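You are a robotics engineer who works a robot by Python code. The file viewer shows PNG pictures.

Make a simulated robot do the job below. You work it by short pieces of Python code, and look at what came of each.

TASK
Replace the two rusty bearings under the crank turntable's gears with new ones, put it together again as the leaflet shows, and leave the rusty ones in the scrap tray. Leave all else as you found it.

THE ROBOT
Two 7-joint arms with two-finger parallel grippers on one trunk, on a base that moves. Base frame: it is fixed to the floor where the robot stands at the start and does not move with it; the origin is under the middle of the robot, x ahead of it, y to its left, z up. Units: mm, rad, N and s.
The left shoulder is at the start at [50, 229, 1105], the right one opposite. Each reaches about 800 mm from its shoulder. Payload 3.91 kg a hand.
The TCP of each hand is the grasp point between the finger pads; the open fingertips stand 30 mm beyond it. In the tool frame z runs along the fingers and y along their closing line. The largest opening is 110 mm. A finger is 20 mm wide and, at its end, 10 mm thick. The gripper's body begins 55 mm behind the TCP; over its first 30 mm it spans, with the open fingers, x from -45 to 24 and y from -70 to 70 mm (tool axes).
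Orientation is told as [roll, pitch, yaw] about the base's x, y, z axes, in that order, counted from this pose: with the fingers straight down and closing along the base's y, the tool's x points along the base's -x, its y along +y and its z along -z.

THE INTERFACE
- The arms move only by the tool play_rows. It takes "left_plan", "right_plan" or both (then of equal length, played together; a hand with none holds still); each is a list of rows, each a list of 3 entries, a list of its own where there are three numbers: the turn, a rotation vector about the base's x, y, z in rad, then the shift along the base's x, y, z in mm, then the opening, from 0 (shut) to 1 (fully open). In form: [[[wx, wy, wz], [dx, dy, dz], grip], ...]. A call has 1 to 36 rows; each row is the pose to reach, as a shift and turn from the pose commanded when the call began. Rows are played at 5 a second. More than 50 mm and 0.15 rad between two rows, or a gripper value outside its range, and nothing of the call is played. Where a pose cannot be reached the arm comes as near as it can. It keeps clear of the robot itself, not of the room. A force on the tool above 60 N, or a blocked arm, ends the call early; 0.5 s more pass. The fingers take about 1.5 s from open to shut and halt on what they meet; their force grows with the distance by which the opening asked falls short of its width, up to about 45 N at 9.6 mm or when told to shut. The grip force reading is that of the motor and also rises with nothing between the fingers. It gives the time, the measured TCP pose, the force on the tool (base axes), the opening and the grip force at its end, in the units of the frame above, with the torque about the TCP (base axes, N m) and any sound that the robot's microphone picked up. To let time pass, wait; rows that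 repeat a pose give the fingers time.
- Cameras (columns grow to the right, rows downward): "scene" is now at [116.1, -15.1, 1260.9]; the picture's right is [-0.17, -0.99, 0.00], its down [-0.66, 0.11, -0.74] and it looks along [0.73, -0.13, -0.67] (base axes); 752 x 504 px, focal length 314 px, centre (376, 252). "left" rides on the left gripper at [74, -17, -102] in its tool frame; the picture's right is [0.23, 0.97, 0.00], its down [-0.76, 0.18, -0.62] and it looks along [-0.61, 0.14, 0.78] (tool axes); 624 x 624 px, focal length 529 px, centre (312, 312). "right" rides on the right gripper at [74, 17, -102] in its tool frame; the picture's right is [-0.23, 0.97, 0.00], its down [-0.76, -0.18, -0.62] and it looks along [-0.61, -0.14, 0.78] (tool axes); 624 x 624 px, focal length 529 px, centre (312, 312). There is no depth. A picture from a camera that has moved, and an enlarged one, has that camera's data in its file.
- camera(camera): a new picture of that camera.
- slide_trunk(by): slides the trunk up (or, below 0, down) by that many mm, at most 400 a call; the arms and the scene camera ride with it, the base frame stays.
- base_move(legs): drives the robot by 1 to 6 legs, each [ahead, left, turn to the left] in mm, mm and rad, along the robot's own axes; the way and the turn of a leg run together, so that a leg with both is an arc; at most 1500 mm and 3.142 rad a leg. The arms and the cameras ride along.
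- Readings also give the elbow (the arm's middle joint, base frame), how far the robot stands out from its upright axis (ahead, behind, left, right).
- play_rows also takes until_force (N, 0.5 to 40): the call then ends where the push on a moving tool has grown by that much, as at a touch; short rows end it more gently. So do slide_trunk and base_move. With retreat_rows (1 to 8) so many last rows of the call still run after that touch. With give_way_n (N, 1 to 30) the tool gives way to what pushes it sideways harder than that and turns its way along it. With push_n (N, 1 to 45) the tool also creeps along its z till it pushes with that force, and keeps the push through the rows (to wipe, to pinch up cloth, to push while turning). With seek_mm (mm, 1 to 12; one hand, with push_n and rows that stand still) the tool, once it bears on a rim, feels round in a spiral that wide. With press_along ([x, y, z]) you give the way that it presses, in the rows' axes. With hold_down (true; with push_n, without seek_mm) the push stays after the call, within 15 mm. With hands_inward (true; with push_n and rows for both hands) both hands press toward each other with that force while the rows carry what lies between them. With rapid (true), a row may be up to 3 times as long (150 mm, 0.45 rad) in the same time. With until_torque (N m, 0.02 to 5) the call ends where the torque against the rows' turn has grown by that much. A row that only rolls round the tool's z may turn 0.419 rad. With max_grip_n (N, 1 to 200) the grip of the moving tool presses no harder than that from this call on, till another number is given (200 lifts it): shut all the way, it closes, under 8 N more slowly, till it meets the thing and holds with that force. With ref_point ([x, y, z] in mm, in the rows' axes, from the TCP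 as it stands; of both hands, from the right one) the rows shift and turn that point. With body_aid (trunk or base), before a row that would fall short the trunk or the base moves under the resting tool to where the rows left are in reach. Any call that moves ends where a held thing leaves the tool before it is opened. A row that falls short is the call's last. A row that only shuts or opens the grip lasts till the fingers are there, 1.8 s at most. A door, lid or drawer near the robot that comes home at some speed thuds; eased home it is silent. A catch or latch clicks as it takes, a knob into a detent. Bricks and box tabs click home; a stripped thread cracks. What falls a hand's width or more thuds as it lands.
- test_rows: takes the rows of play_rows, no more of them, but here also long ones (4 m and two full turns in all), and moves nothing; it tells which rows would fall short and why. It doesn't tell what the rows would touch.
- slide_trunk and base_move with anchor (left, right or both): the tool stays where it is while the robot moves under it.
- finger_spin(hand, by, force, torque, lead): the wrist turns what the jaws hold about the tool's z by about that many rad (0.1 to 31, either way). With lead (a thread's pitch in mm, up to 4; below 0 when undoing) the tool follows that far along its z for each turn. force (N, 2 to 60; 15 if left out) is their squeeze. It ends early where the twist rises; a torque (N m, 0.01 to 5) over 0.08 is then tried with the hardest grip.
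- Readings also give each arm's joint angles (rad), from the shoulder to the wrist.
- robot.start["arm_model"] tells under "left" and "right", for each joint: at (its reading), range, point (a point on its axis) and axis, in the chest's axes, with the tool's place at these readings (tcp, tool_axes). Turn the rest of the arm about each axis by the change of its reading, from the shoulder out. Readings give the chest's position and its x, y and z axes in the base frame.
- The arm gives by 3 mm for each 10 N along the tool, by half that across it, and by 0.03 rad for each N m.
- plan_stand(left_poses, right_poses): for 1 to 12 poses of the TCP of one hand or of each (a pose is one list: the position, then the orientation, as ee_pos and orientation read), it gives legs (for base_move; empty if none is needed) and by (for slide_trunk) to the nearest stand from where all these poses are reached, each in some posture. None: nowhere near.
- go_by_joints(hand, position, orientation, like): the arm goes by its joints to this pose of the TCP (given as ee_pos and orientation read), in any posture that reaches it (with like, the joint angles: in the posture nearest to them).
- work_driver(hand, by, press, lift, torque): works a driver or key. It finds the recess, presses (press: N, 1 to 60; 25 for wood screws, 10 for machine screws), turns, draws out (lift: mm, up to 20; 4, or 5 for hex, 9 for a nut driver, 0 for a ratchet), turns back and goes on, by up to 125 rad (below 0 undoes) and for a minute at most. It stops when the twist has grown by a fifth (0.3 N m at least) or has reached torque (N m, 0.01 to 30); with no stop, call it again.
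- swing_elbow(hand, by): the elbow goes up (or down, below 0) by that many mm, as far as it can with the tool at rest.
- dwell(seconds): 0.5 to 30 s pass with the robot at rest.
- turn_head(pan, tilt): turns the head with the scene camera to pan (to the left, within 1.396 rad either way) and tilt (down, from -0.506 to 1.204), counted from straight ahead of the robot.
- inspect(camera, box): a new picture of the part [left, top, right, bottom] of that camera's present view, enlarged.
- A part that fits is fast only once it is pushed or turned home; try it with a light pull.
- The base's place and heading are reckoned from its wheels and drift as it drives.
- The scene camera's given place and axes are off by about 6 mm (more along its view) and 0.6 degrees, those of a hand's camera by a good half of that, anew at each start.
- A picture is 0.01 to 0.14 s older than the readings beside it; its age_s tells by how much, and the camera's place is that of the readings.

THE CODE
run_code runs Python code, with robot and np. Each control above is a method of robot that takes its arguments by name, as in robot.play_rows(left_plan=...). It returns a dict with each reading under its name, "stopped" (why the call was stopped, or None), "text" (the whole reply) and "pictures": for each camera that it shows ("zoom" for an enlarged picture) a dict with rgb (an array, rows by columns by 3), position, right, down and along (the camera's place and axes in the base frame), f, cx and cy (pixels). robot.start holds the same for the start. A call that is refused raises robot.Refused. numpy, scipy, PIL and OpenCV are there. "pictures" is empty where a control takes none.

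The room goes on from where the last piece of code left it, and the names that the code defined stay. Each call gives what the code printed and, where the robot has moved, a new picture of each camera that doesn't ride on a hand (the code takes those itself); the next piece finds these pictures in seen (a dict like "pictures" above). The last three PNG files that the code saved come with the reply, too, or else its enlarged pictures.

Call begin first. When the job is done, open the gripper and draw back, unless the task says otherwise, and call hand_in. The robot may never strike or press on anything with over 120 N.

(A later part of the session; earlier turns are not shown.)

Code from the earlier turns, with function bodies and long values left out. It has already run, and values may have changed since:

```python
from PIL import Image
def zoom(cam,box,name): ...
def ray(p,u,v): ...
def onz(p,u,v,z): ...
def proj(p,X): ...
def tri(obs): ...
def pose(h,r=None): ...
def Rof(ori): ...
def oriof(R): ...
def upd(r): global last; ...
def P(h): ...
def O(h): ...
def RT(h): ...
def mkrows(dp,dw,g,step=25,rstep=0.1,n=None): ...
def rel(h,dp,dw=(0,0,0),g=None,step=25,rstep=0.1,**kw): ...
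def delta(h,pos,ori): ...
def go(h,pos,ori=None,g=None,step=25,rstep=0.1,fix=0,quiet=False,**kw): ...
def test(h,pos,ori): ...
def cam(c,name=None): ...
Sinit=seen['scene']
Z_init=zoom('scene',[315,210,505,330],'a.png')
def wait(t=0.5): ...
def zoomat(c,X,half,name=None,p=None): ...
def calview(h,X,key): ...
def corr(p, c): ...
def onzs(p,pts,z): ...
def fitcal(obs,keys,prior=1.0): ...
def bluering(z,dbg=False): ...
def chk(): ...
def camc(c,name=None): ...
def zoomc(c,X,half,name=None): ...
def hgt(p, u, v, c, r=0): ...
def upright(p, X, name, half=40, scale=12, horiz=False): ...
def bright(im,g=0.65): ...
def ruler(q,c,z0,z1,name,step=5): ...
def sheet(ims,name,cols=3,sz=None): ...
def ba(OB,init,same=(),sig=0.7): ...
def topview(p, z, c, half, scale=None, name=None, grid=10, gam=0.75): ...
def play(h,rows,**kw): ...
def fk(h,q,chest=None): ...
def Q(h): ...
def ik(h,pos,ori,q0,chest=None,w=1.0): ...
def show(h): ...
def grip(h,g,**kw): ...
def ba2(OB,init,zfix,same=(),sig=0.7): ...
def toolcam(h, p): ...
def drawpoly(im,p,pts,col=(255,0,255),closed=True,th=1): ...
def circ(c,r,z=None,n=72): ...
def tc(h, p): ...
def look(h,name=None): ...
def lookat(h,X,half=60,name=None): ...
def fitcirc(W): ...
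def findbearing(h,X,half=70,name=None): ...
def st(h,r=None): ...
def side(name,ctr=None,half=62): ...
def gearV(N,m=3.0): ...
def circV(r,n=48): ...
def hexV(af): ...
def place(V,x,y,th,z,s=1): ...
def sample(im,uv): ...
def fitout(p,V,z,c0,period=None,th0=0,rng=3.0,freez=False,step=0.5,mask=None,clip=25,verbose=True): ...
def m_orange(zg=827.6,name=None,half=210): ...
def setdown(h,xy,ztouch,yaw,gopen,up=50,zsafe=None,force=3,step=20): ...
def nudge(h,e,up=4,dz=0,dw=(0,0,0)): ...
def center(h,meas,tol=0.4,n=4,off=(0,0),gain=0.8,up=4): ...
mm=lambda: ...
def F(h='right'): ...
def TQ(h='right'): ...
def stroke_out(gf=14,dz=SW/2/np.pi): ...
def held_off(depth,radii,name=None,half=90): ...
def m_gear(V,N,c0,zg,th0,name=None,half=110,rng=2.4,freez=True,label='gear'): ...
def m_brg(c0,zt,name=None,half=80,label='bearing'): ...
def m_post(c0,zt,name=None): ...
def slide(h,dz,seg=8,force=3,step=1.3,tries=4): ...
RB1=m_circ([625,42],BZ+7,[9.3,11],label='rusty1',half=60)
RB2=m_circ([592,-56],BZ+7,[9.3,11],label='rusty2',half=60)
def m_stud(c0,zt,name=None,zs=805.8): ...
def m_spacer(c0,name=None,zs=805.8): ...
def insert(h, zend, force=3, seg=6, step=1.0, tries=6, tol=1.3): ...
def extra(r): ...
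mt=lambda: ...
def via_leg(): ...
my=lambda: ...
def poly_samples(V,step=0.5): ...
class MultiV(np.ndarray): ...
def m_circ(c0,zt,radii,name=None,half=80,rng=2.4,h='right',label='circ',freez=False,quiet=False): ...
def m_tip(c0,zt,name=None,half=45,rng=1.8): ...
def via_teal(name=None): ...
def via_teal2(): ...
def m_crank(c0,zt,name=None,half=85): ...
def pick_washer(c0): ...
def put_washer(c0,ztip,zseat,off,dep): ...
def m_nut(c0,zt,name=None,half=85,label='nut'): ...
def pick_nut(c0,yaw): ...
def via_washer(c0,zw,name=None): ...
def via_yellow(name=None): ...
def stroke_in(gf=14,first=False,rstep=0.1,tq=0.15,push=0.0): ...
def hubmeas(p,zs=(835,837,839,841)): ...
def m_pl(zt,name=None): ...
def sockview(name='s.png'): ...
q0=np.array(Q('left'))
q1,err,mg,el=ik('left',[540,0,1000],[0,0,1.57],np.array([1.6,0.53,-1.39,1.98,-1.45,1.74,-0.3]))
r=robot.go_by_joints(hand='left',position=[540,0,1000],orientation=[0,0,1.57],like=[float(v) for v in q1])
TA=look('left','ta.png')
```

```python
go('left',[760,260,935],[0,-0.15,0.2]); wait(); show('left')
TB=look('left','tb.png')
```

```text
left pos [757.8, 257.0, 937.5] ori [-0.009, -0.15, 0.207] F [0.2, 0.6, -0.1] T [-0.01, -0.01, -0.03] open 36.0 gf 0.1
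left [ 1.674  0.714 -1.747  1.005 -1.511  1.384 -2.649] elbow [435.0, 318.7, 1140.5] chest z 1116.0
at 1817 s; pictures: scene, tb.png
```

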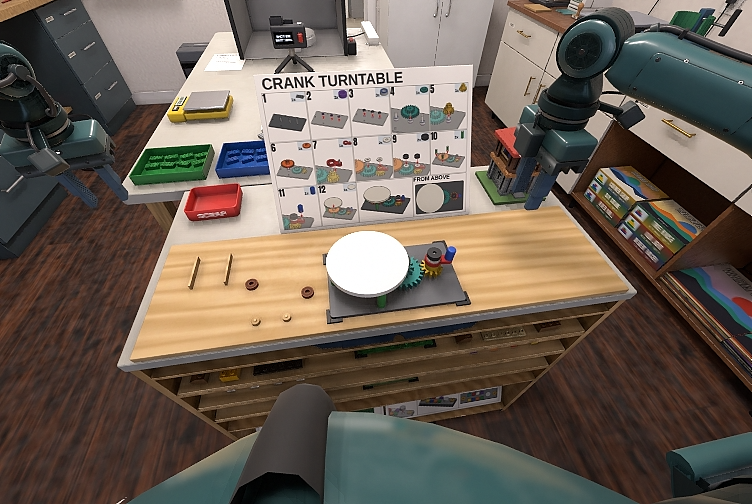

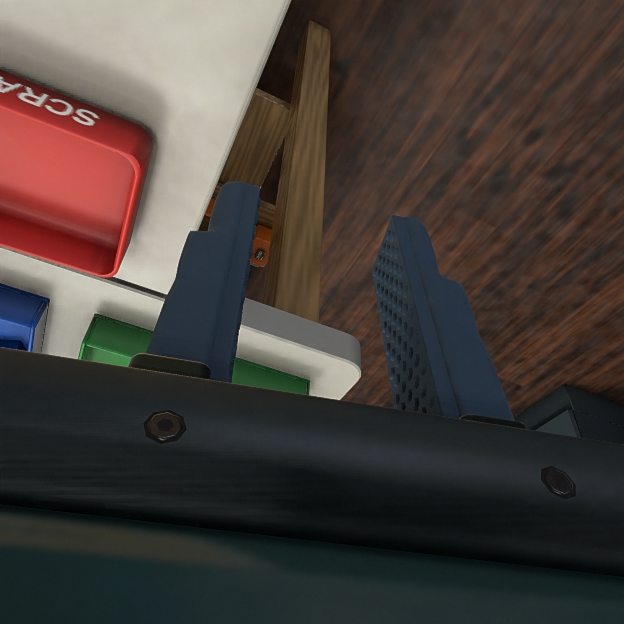

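```python
print('near-left rim',tri([(TA,324,278),(TB,138,162)]))
print('far-left rim',tri([(TA,301,375),(TB,114,274)]))
print('S',tri([(TA,280,252),(TB,85,117)]))
zr=tri([(TA,324,278),(TB,138,162)])[0][2]
a=topview(TA,zr,[870,150],100,scale=3.7,grid=20); b=topview(TB,zr,[870,150],100,scale=3.7,grid=20)
Image.fromarray(np.hstack([a,b])).save('t.png')
print('near-left base',onz(TB,152,135,775),onz(TA,325,252,775))
```

```text
near-left rim (array([837.679, 193.156, 807.364]), [1.180671858303046, 1.1806718583031948])
far-left rim (array([912.603, 195.712, 813.288]), [1.5584133614676114, 1.5584133614676345])
S (array([830.004, 165.182, 800.605]), [1.33534858122923, 1.3353485812292514])
near-left base [840.352 192.561 775.   ] [841.079 195.221 775.   ]
at 1817 s; pictures: t.png
```

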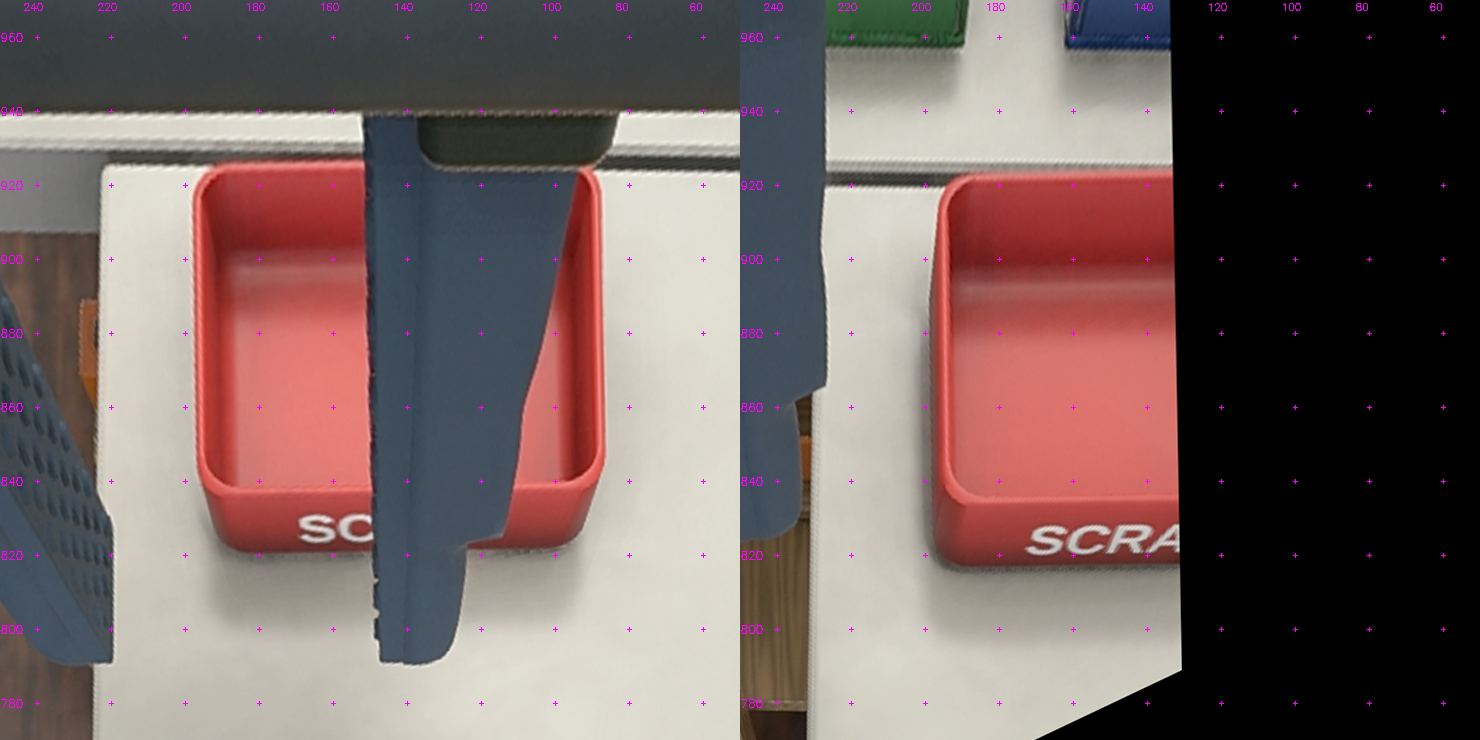

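```python
for pose in ([868,122,815],[868,162,815]):
    for pitch in (-0.55,-0.65):
        print(pose,pitch); test('left',pose,[0,pitch,0.0])
go('left',[660,90,920],[0,0,0.0])
go('left',[RB1[0],RB1[1],860],[0,0,0.0]); wait()
f=m_circ(RB1,798.6,[9.3,11],name='b.png',h='left',half=110,rng=3.2)
```

```text
[868, 122, 815] -0.55
every row is in reach
[868, 122, 815] -0.65
every row is in reach
[868, 162, 815] -0.55
every row is in reach
[868, 162, 815] -0.65
every row is in reach
left pos [659.1, 92.3, 917.5] ori [0.002, -0.004, 0.003] F [0.3, -0.5, -0.1] T [-0.01, 0.01, -0.01] open 36.0 gf 0.0
left pos [625.2, 43.4, 857.3] ori [0.003, -0.002, -0.004] F [0.9, -0.1, -0.8] T [-0.01, -0.02, 0.02] open 36.0 gf 0.0
circ [625.037  41.599] 798.6 | rel TCP [-0.363 -2.001] -58.8
at 1821 s; pictures: scene, b.png
```

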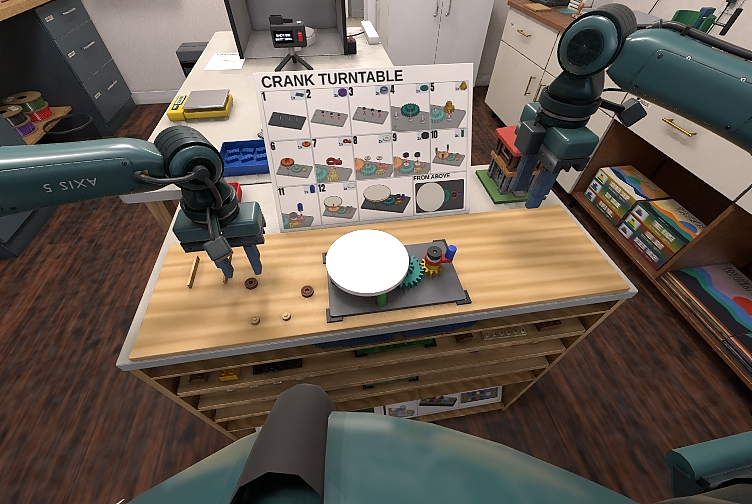

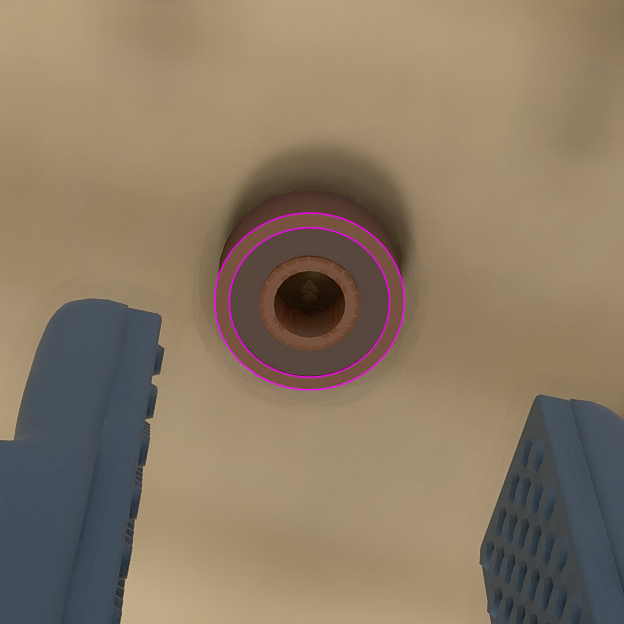

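```python
def pickb(c,yaw):
    go('left',[c[0],c[1],832],[0,0,yaw],step=6,until_force=4); wait()
    r=rel('left',[c[0]-P('left')[0],c[1]-P('left')[1],821.3-P('left')[2]],step=1.2,until_force=2.5); wait(); st('left')
    rel('left',[0,0,1.2 if r['stopped'] else 0.8],step=0.6); wait()
    grip('left',0,max_grip_n=20); wait(); st('left')
    rel('left',[0,0,12],step=3); wait(); st('left')
    rel('left',[0,0,55],step=12); wait(); st('left')
    lookat('left',P('left')+[0,0,-25],110,'held.png')
pickb(f[:2],0.0)
```

```text
left pos [626.8, 42.0, 834.5] ori [-0.004, 0.007, 0.0] F [0.9, 0.3, 0.3] T [-0.01, 0.0, 0.03] open 36.0 gf 0.1
   > stopped in row 12 (left hand): touch
left pos [626.6, 38.1, 822.7] ori [-0.002, 0.004, 0.002] F [-0.08, -0.05, 0.36] T [0.0, -0.01, 0.01] open 36.0 gf 0.0
left pos [626.4, 38.6, 823.8] ori [-0.002, 0.004, 0.002] F [-0.33, -0.11, -0.08] T [0.03, -0.03, 0.0] open 21.0 gf 17.3
left pos [625.4, 39.5, 837.5] ori [-0.002, 0.004, 0.002] F [-0.68, -0.31, -0.35] T [0.02, 0.02, 0.01] open 21.0 gf 17.8
left pos [626.1, 41.1, 891.3] ori [-0.002, 0.004, 0.002] F [-0.22, -0.17, -0.81] T [-0.02, -0.02, -0.01] open 21.0 gf 17.3
at 1833 s; pictures: scene, held.png
```

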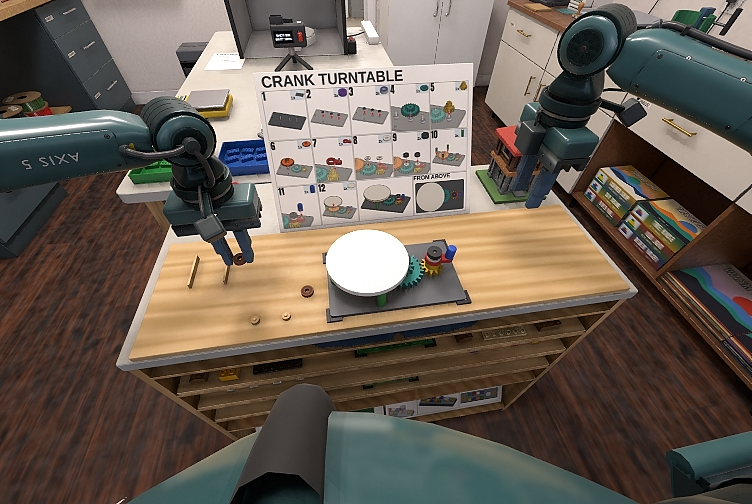

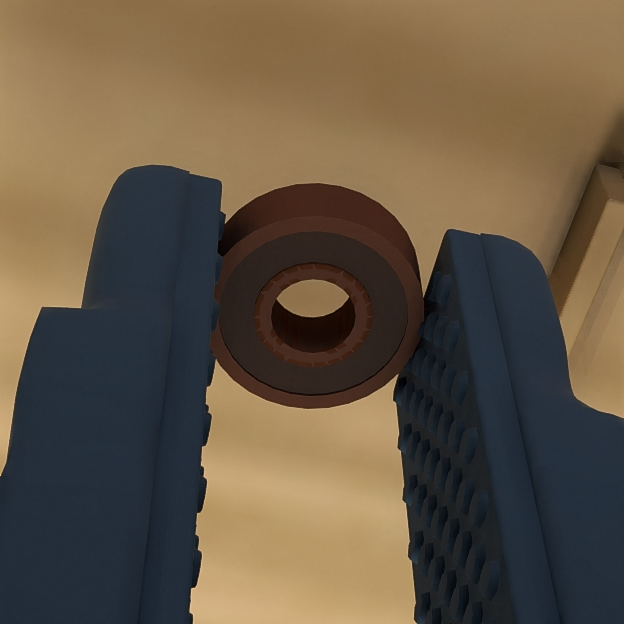

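```python
oT=[0,-0.58,0.0]
test('left',[879,131,818],oT)
go('left',[700,131,900],[0,-0.3,0],step=20)
go('left',[879,131,872],oT,step=15); wait(); show('left')
TC=look('left','tc.png')
a=topview(TC,812,[875,140],80,scale=4.5,grid=20,name='t.png')
```

```text
every row is in reach
left pos [700.7, 128.1, 899.2] ori [0.001, -0.298, -0.002] F [0.5, 0.0, 0.3] T [-0.02, -0.01, 0.02] open 21.0 gf 17.0
left pos [877.4, 130.4, 872.9] ori [-0.004, -0.583, 0.007] F [0.7, -0.8, -0.6] T [0.08, -0.01, 0.01] open 21.0 gf 17.0
left [ 1.477  0.339 -1.723  0.693 -1.744  0.848 -2.665] elbow [489.3, 215.1, 1084.5] chest z 1115.2
at 1838 s; pictures: scene, tc.png, t.png
```

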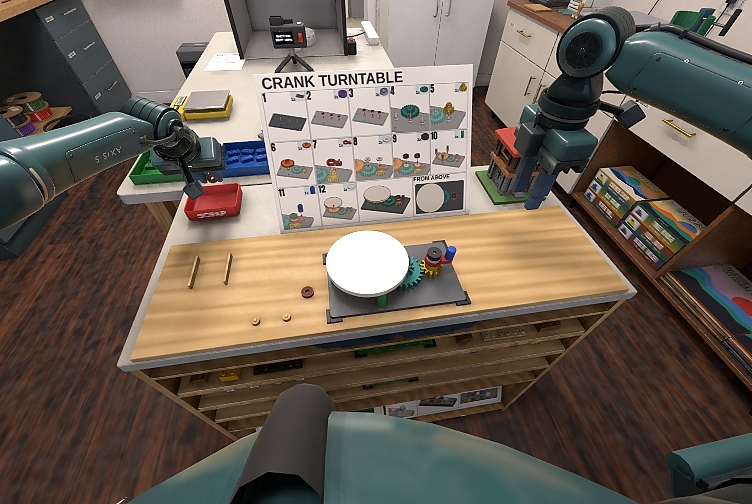

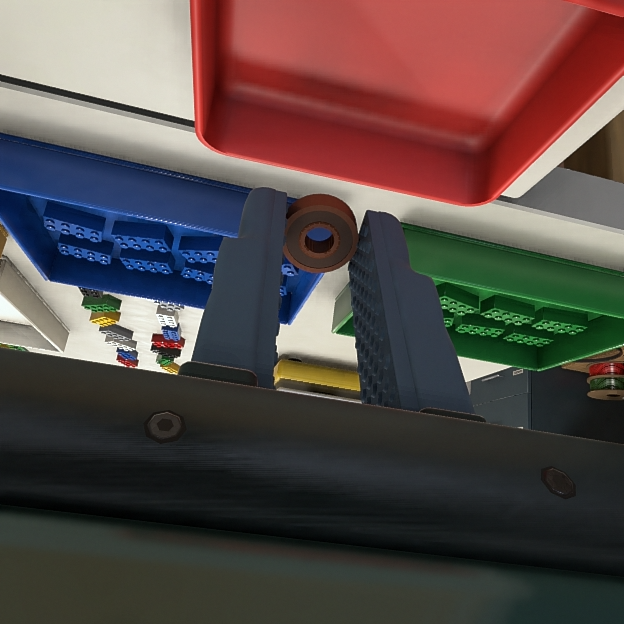

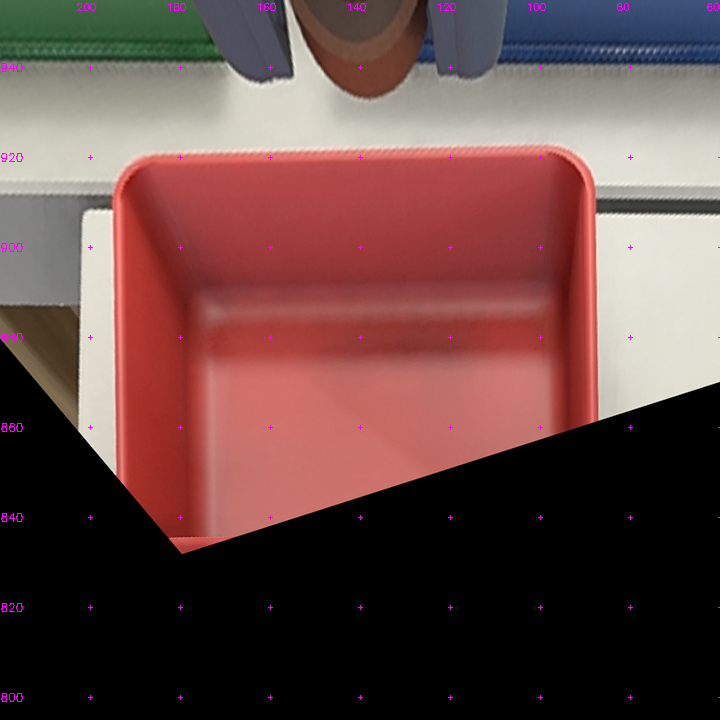

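```python
def dropb(x,y):
    go('left',[x,y,832],oT,step=6,until_force=3); wait()
    r=rel('left',[x-P('left')[0],y-P('left')[1],812-P('left')[2]],step=1.2,until_force=2.0); wait(); st('left'); print(r['stopped'])
    look('left','d0.png')
    return r
r=dropb(877,129)
```

```text
left pos [877.6, 131.8, 830.5] ori [-0.002, -0.58, -0.003] F [0.2, -1.3, -0.6] T [-0.03, 0.0, 0.0] open 21.0 gf 17.0
   > stopped in row 16 (left hand): touch
left pos [878.6, 129.9, 816.4] ori [-0.002, -0.58, -0.003] F [0.07, 0.07, 0.38] T [0.02, -0.01, -0.02] open 21.0 gf 17.0
stopped in row 16 (left hand): the force on the tool changed by as much as was asked; the commanded pose now lies on the row's line, as far along as the tool got
at 1845 s; pictures: scene, d0.png
```

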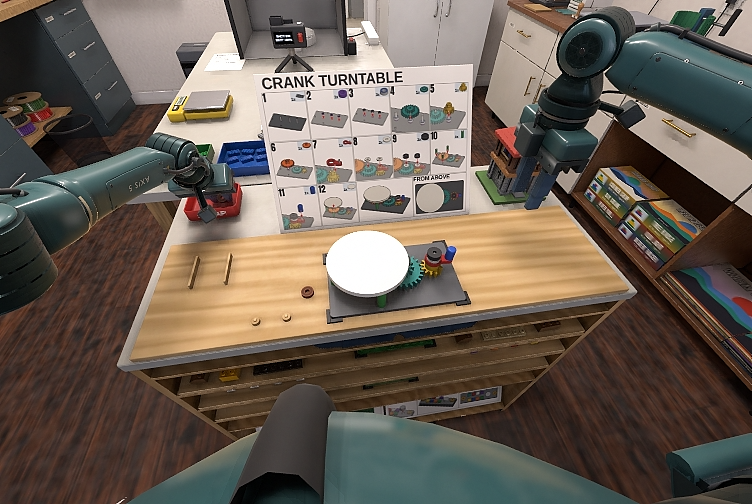

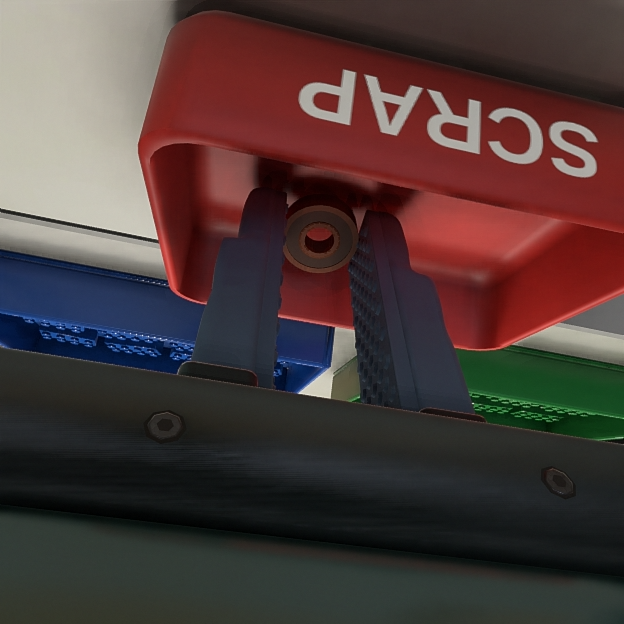

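```python
rel('left',[0,0,0.8],step=0.5)
grip('left',30/110); wait(); st('left')
rel('left',[-4,0,50],step=8); wait(); st('left')
look('left','d1.png')
go('left',[700,125,905],[0,-0.3,0],step=20)
go('left',[610,20,915],[0,0,0.8],step=20,g=36/110)
go('left',[RB2[0],RB2[1],905],[0,0,1.57],step=15); wait(); show('left')
f=m_circ(RB2,798.6,[9.3,11],name='b.png',h='left',half=110,rng=3.2)
```

```text
left pos [877.6, 128.3, 815.9] ori [-0.002, -0.58, -0.005] F [0.09, -0.2, -0.5] T [0.01, 0.03, 0.02] open 29.9 gf 0.0
left pos [872.3, 128.8, 865.5] ori [-0.002, -0.58, -0.005] F [-0.35, 0.01, 0.28] T [0.0, 0.01, 0.01] open 29.9 gf 0.0
left pos [699.8, 123.7, 903.4] ori [0.009, -0.304, -0.003] F [0.0, -0.1, -0.5] T [0.02, 0.04, -0.01] open 29.9 gf 0.0
left pos [610.3, 21.9, 916.8] ori [-0.004, 0.007, 0.805] F [-0.4, 0.4, 0.5] T [0.02, -0.01, -0.02] open 36.1 gf 0.0
left pos [589.9, -56.1, 904.8] ori [0.003, 0.004, 1.568] F [-0.2, 0.5, -0.6] T [0.02, -0.01, -0.03] open 36.1 gf 0.0
left [ 1.662  0.368 -1.745  1.663 -1.497  1.421 -0.297] elbow [486.2, 222.5, 1138.0] chest z 1114.3
circ [590.847 -56.084] 798.6 | rel TCP [ 0.847 -0.384] -106.3
at 1856 s; pictures: scene, d1.png, b.png
```

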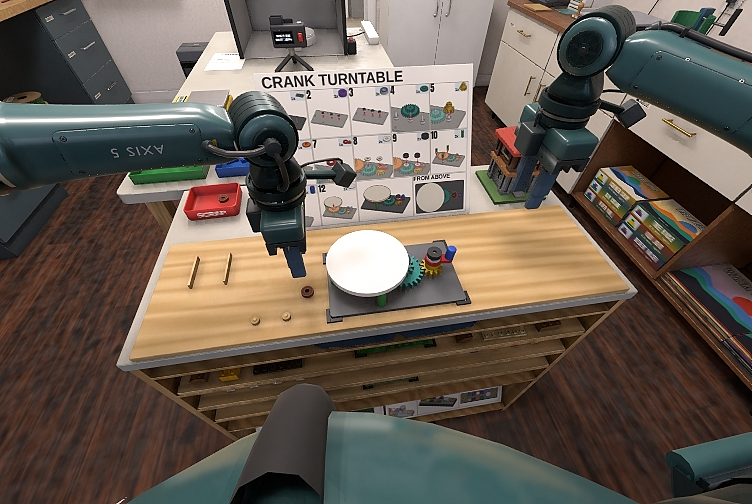

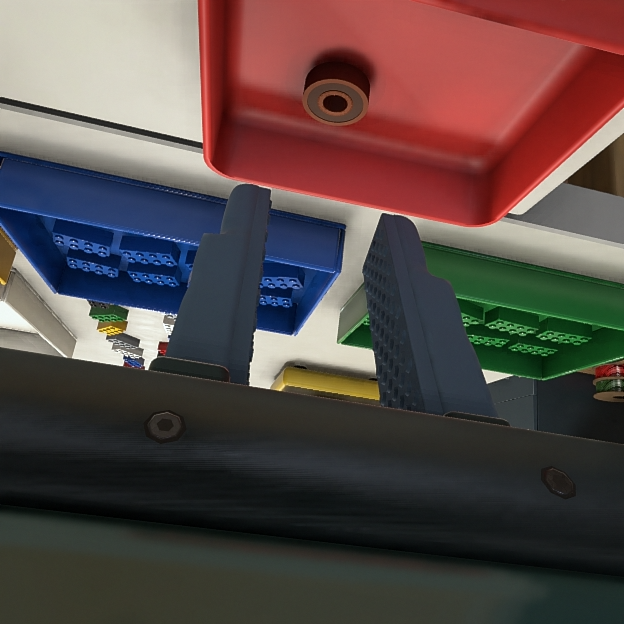

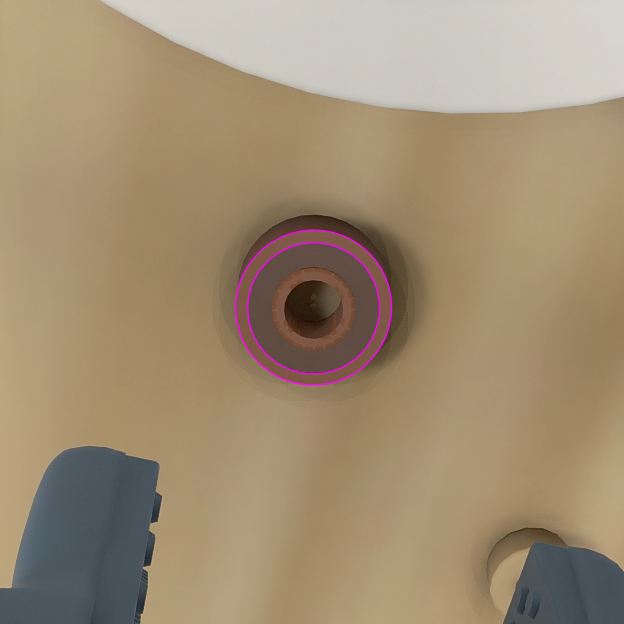

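```python
pickb(f[:2],1.57)
```

```text
left pos [590.6, -55.5, 832.8] ori [0.001, -0.002, 1.571] F [-0.2, 0.1, 1.3] T [0.0, -0.01, 0.0] open 36.1 gf 0.1
left pos [592.1, -56.1, 821.5] ori [0.001, -0.004, 1.569] F [-0.01, -0.12, -0.25] T [0.01, -0.02, 0.01] open 36.1 gf 0.1
left pos [592.1, -56.1, 821.7] ori [0.001, -0.004, 1.569] F [0.11, 0.11, 0.51] T [0.0, 0.0, 0.01] open 21.1 gf 17.2
left pos [592.6, -57.2, 834.2] ori [0.001, -0.004, 1.569] F [-0.15, 0.13, -0.02] T [-0.02, 0.04, -0.02] open 21.1 gf 16.9
left pos [590.5, -58.0, 888.6] ori [0.001, -0.004, 1.569] F [-0.44, -0.19, -0.08] T [0.02, 0.0, 0.02] open 21.1 gf 17.6
at 1869 s; pictures: scene, held.png
```

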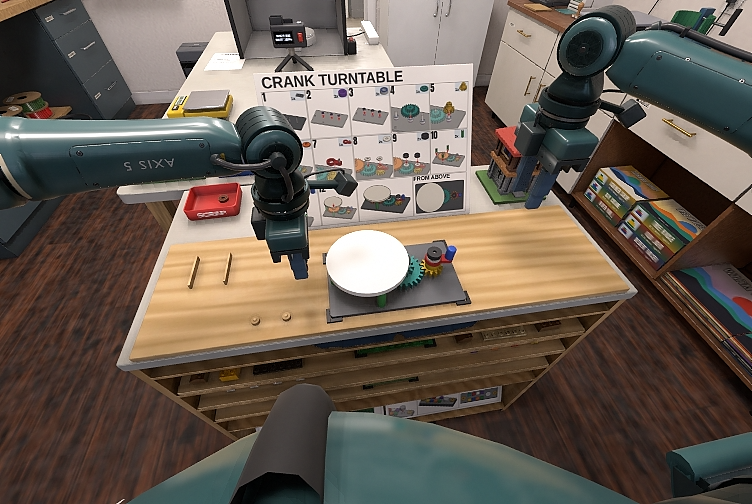

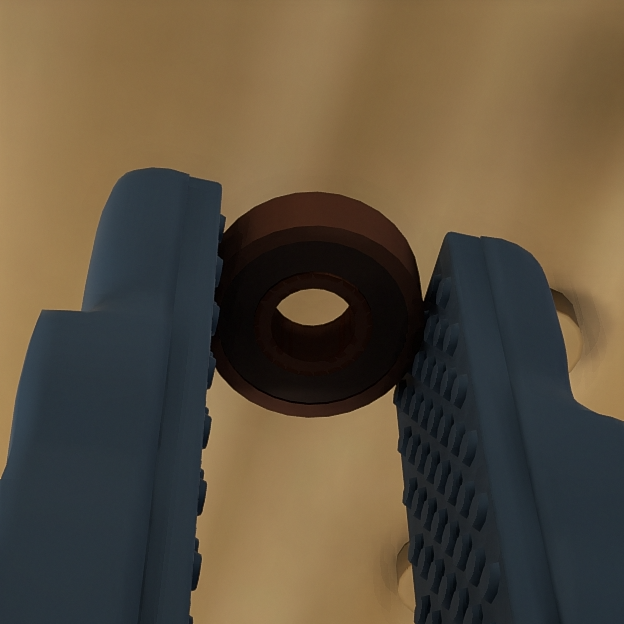

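```python
go('left',[610,40,910],[0,0,0.8],step=20)
go('left',[700,150,905],[0,-0.3,0],step=20)
go('left',[857,157,872],oT,step=15); wait(); show('left')
TC=look('left','tc.png')
a=topview(TC,791,[875,140],80,scale=4.5,grid=20); b=topview(TC,812,[875,140],80,scale=4.5,grid=20)
Image.fromarray(np.hstack([a,b])).save('t.png')
```

```text
left pos [611.6, 41.2, 912.0] ori [-0.006, 0.004, 0.803] F [0.0, -1.1, -0.4] T [0.09, 0.01, 0.0] open 21.1 gf 16.8
left pos [697.9, 147.7, 904.1] ori [0.006, -0.305, -0.001] F [0.0, 0.2, -0.8] T [-0.01, -0.02, -0.02] open 21.1 gf 17.1
left pos [859.6, 157.1, 870.7] ori [-0.001, -0.579, 0.0] F [0.7, 0.3, -0.1] T [-0.02, -0.03, -0.01] open 21.1 gf 17.2
left [ 1.485  0.461 -1.731  0.852 -1.775  0.848 -2.627] elbow [474.2, 250.7, 1091.3] chest z 1116.7
at 1877 s; pictures: scene, tc.png, t.png
```

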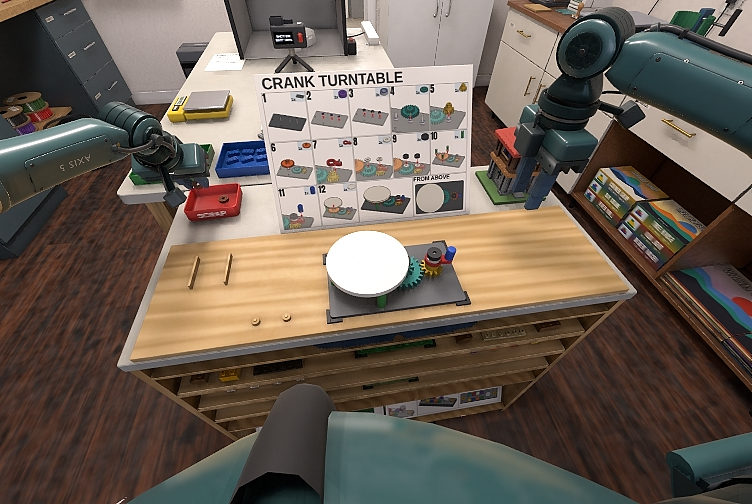

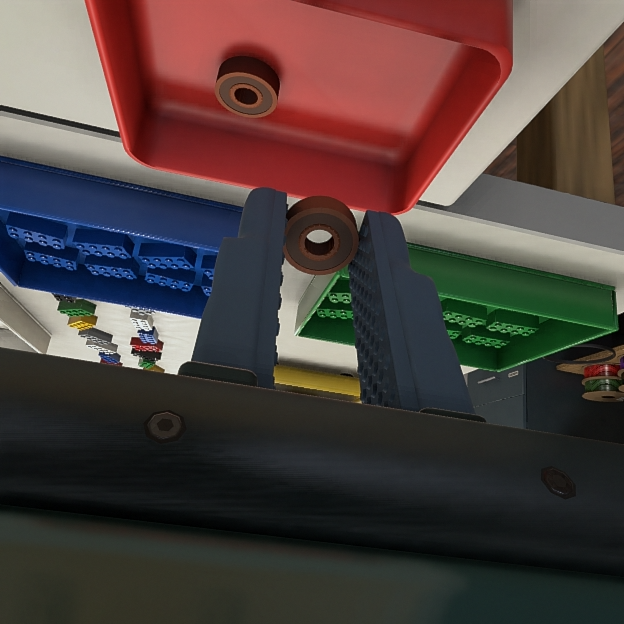

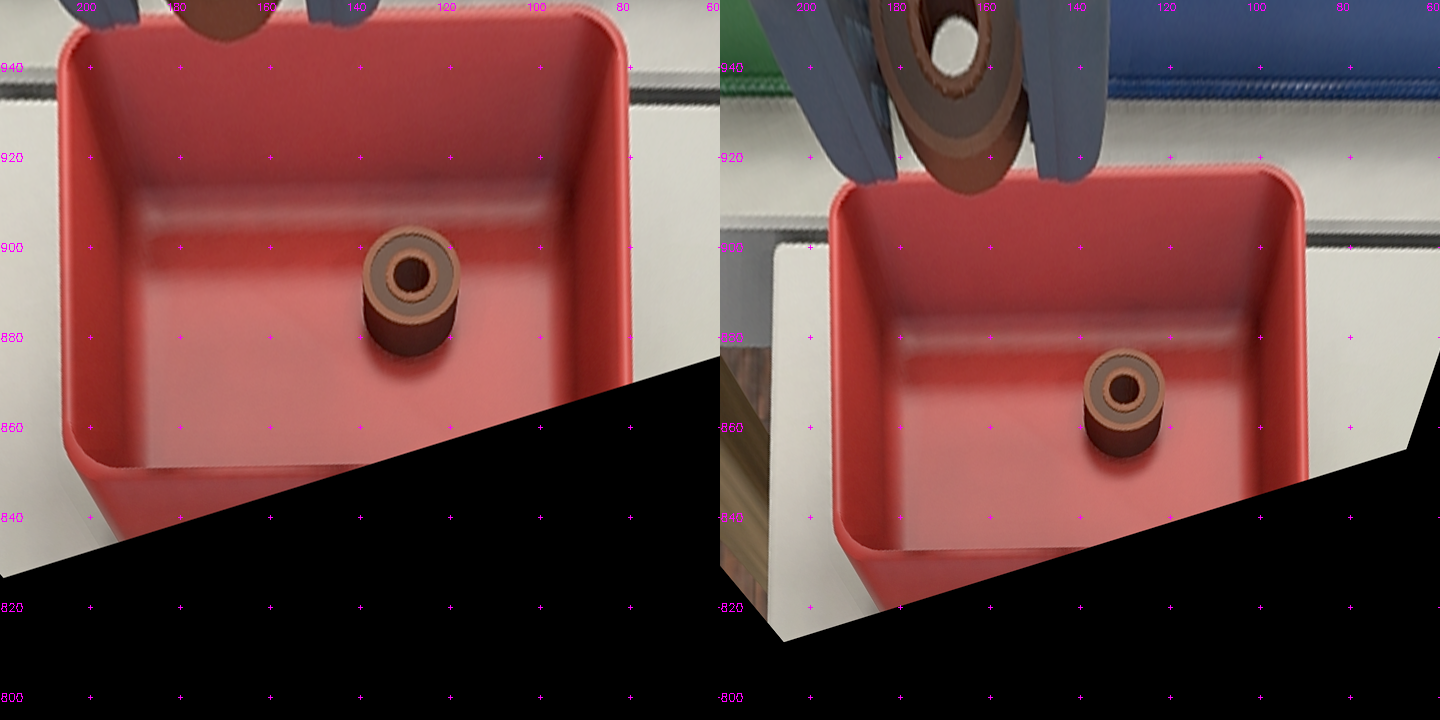

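```python
r=dropb(855,156)
if r['stopped'] and P('left')[2]<820:
    rel('left',[0,0,0.8],step=0.5)
    grip('left',29/110); wait(); st('left')
    rel('left',[0,0,55],step=8); wait(); st('left')
    look('left','d1.png')
```

```text
left pos [854.4, 157.7, 832.1] ori [-0.001, -0.584, 0.0] F [-0.6, 0.6, 0.8] T [0.02, 0.03, 0.0] open 21.1 gf 17.6
   > stopped in row 17 (left hand): touch
left pos [855.3, 156.2, 813.9] ori [-0.001, -0.584, 0.0] F [-0.1, -0.18, 0.3] T [0.04, 0.01, 0.0] open 21.1 gf 17.2
stopped in row 17 (left hand): the force on the tool changed by as much as was asked; the commanded pose now lies on the row's line, as far along as the tool got
left pos [855.1, 156.5, 815.5] ori [-0.001, -0.584, 0.0] F [0.24, -0.14, 0.27] T [0.02, -0.01, 0.05] open 29.1 gf 0.0
left pos [854.8, 156.4, 870.5] ori [-0.001, -0.584, 0.0] F [-0.01, -0.14, 0.2] T [-0.02, -0.03, -0.03] open 29.1 gf 0.0
at 1888 s; pictures: scene, d0.png, d1.png
```

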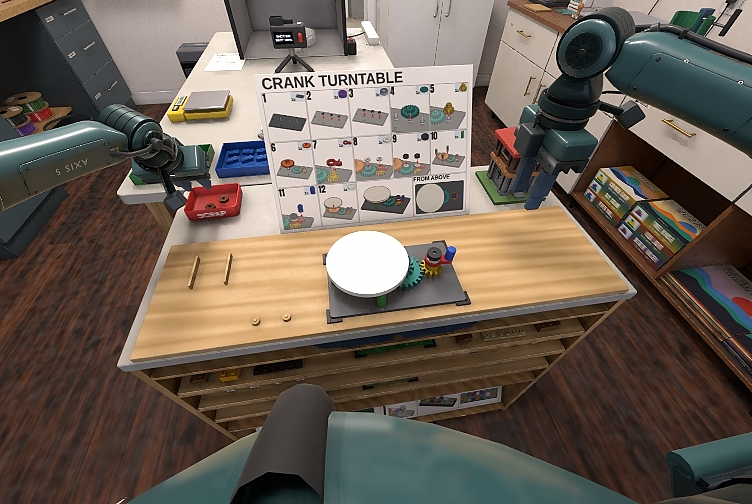

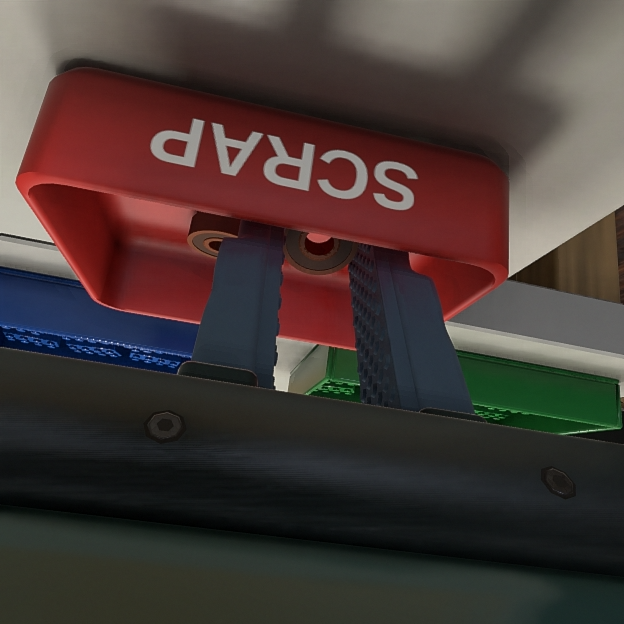

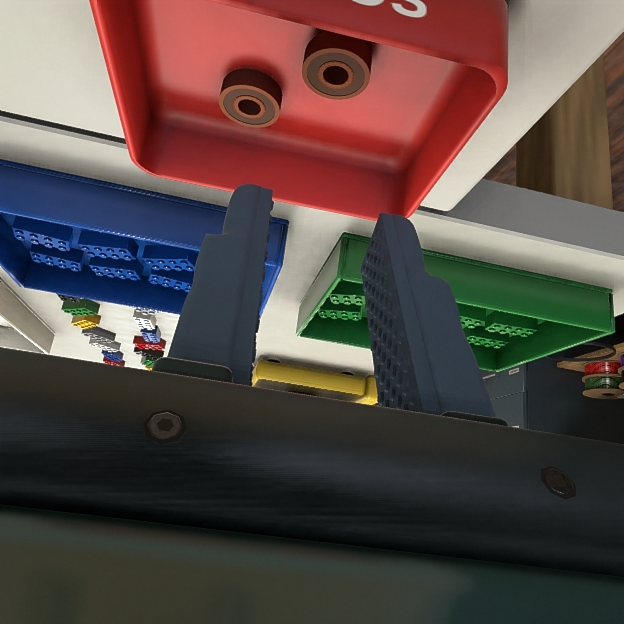

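```python
go('left',[700,200,950],[0,-0.2,0],step=20)
go('left',[540,260,1000],[0,0,0.2],step=25,g=1.0)
go('right',[540,-450,1000],[0,0,1.2],step=25,g=1.0); wait(1.0)
st('left'); st('right')
z=zoom('scene',[310,215,490,335],'asm.png')
z2=zoom('scene',[250,60,490,240],'leaf.png')
print(np.round(Sinit['position']),np.round(Z_init['position']),Sinit['rgb'].shape,Z_init['rgb'].shape)
now=robot.camera(camera='scene')['pictures']['scene']
Image.fromarray(np.vstack([np.hstack([Sinit['rgb'],now['rgb']]),np.hstack([Z_init['rgb'],z['rgb']])])).save('cmp.png')
```

```text
left pos [699.3, 199.6, 950.9] ori [0.002, -0.202, 0.003] F [0.1, 0.0, -0.3] T [-0.02, 0.0, 0.01] open 29.1 gf 0.0
left pos [541.2, 256.1, 1000.5] ori [-0.007, 0.003, 0.201] F [0.1, -0.7, -0.8] T [-0.03, 0.02, -0.01] open 110.0 gf 0.0
right pos [539.7, -449.7, 1002.0] ori [-0.004, -0.002, 1.2] F [1.5, -0.2, -0.3] T [-0.02, -0.02, -0.01] open 109.9 gf 0.1
left pos [541.3, 256.1, 1000.2] ori [-0.007, 0.005, 0.2] F [-0.11, 0.07, 0.17] T [-0.02, 0.01, 0.03] open 110.0 gf 0.0
right pos [539.8, -449.8, 1001.9] ori [-0.001, -0.001, 1.202] F [-0.24, -0.08, 0.09] T [-0.01, 0.0, 0.03] open 109.9 gf 0.1
[ 252. -113. 1247.] [ 252. -113. 1247.] (504, 752, 3) (504, 752, 3)
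at 1894 s; pictures: scene, asm.png, leaf.png, cmp.png
```

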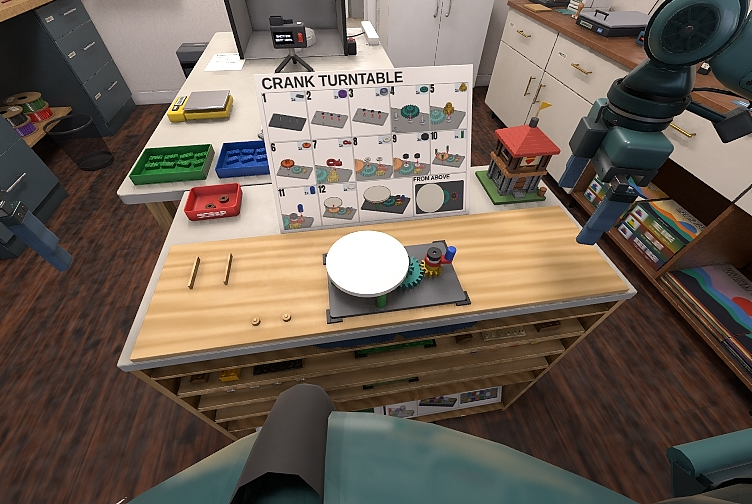

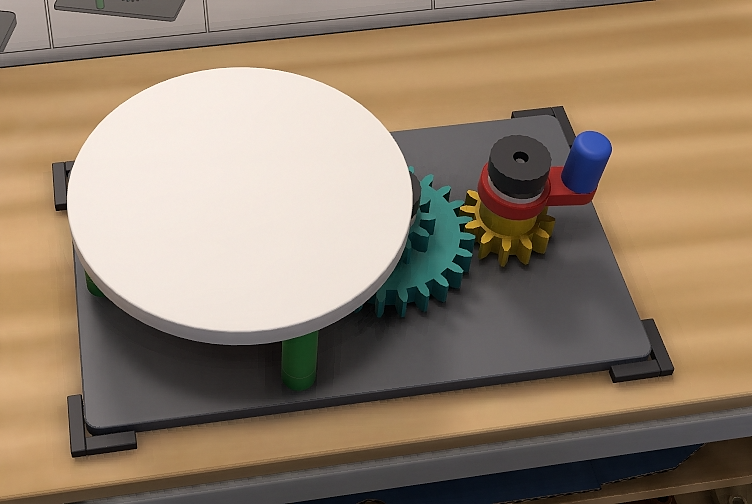

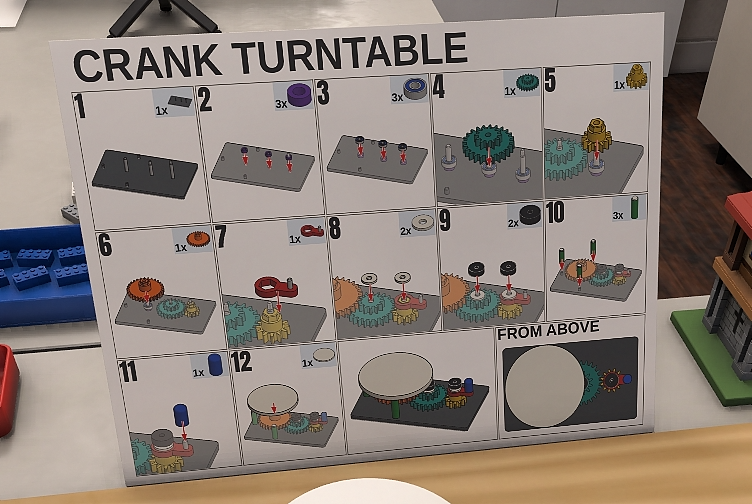

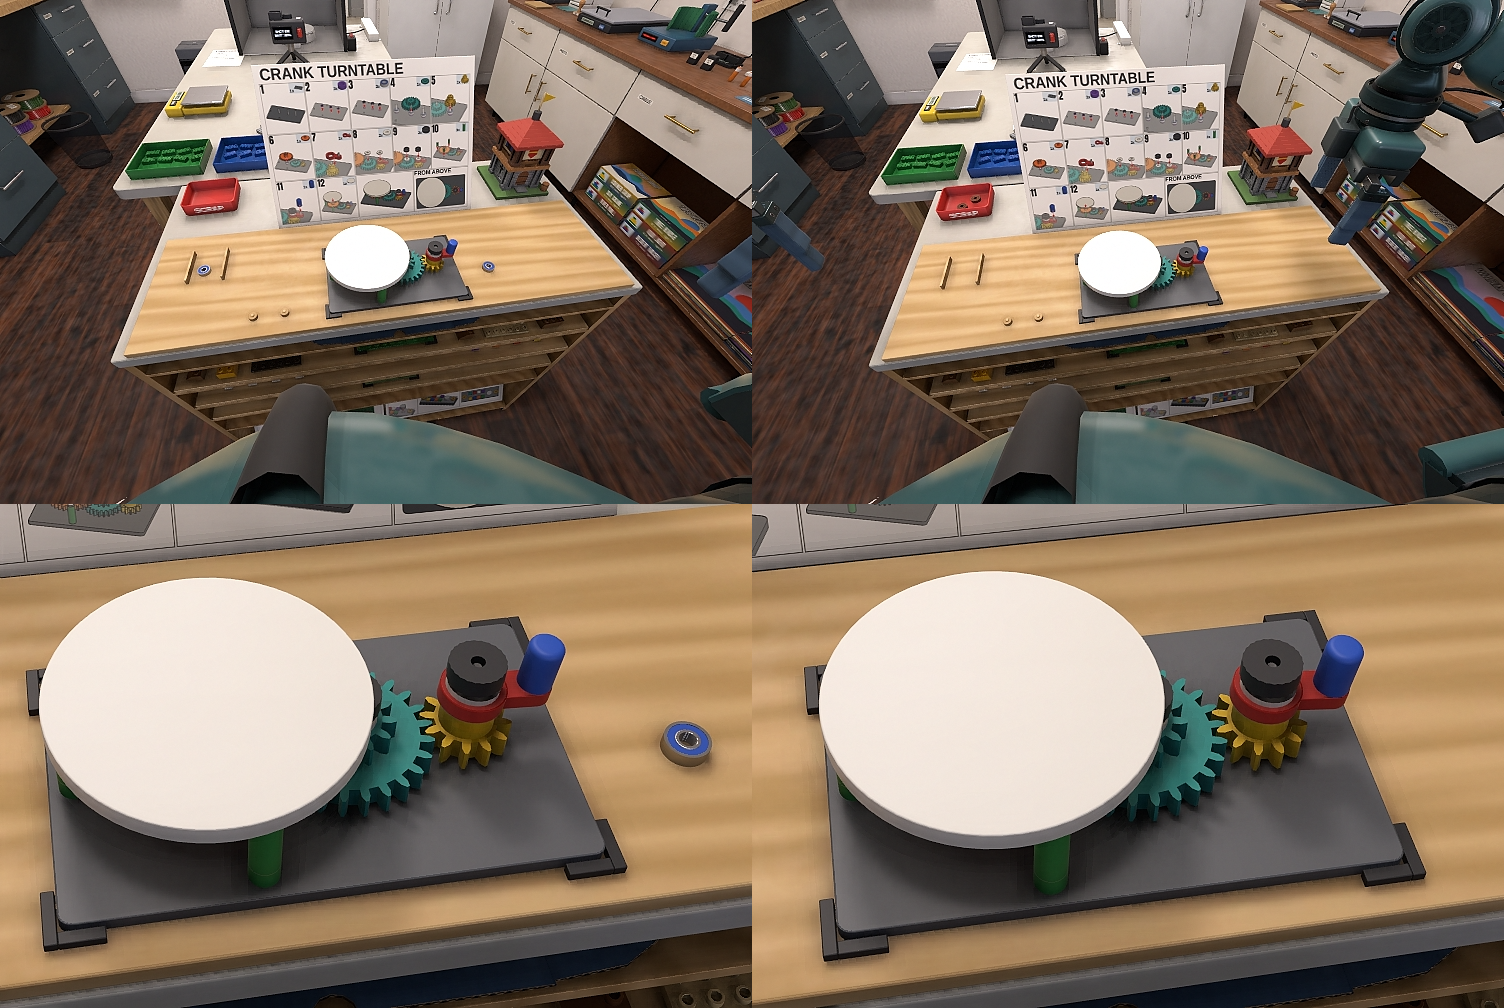

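Request:
hand_in()

```text
Handed in.
```

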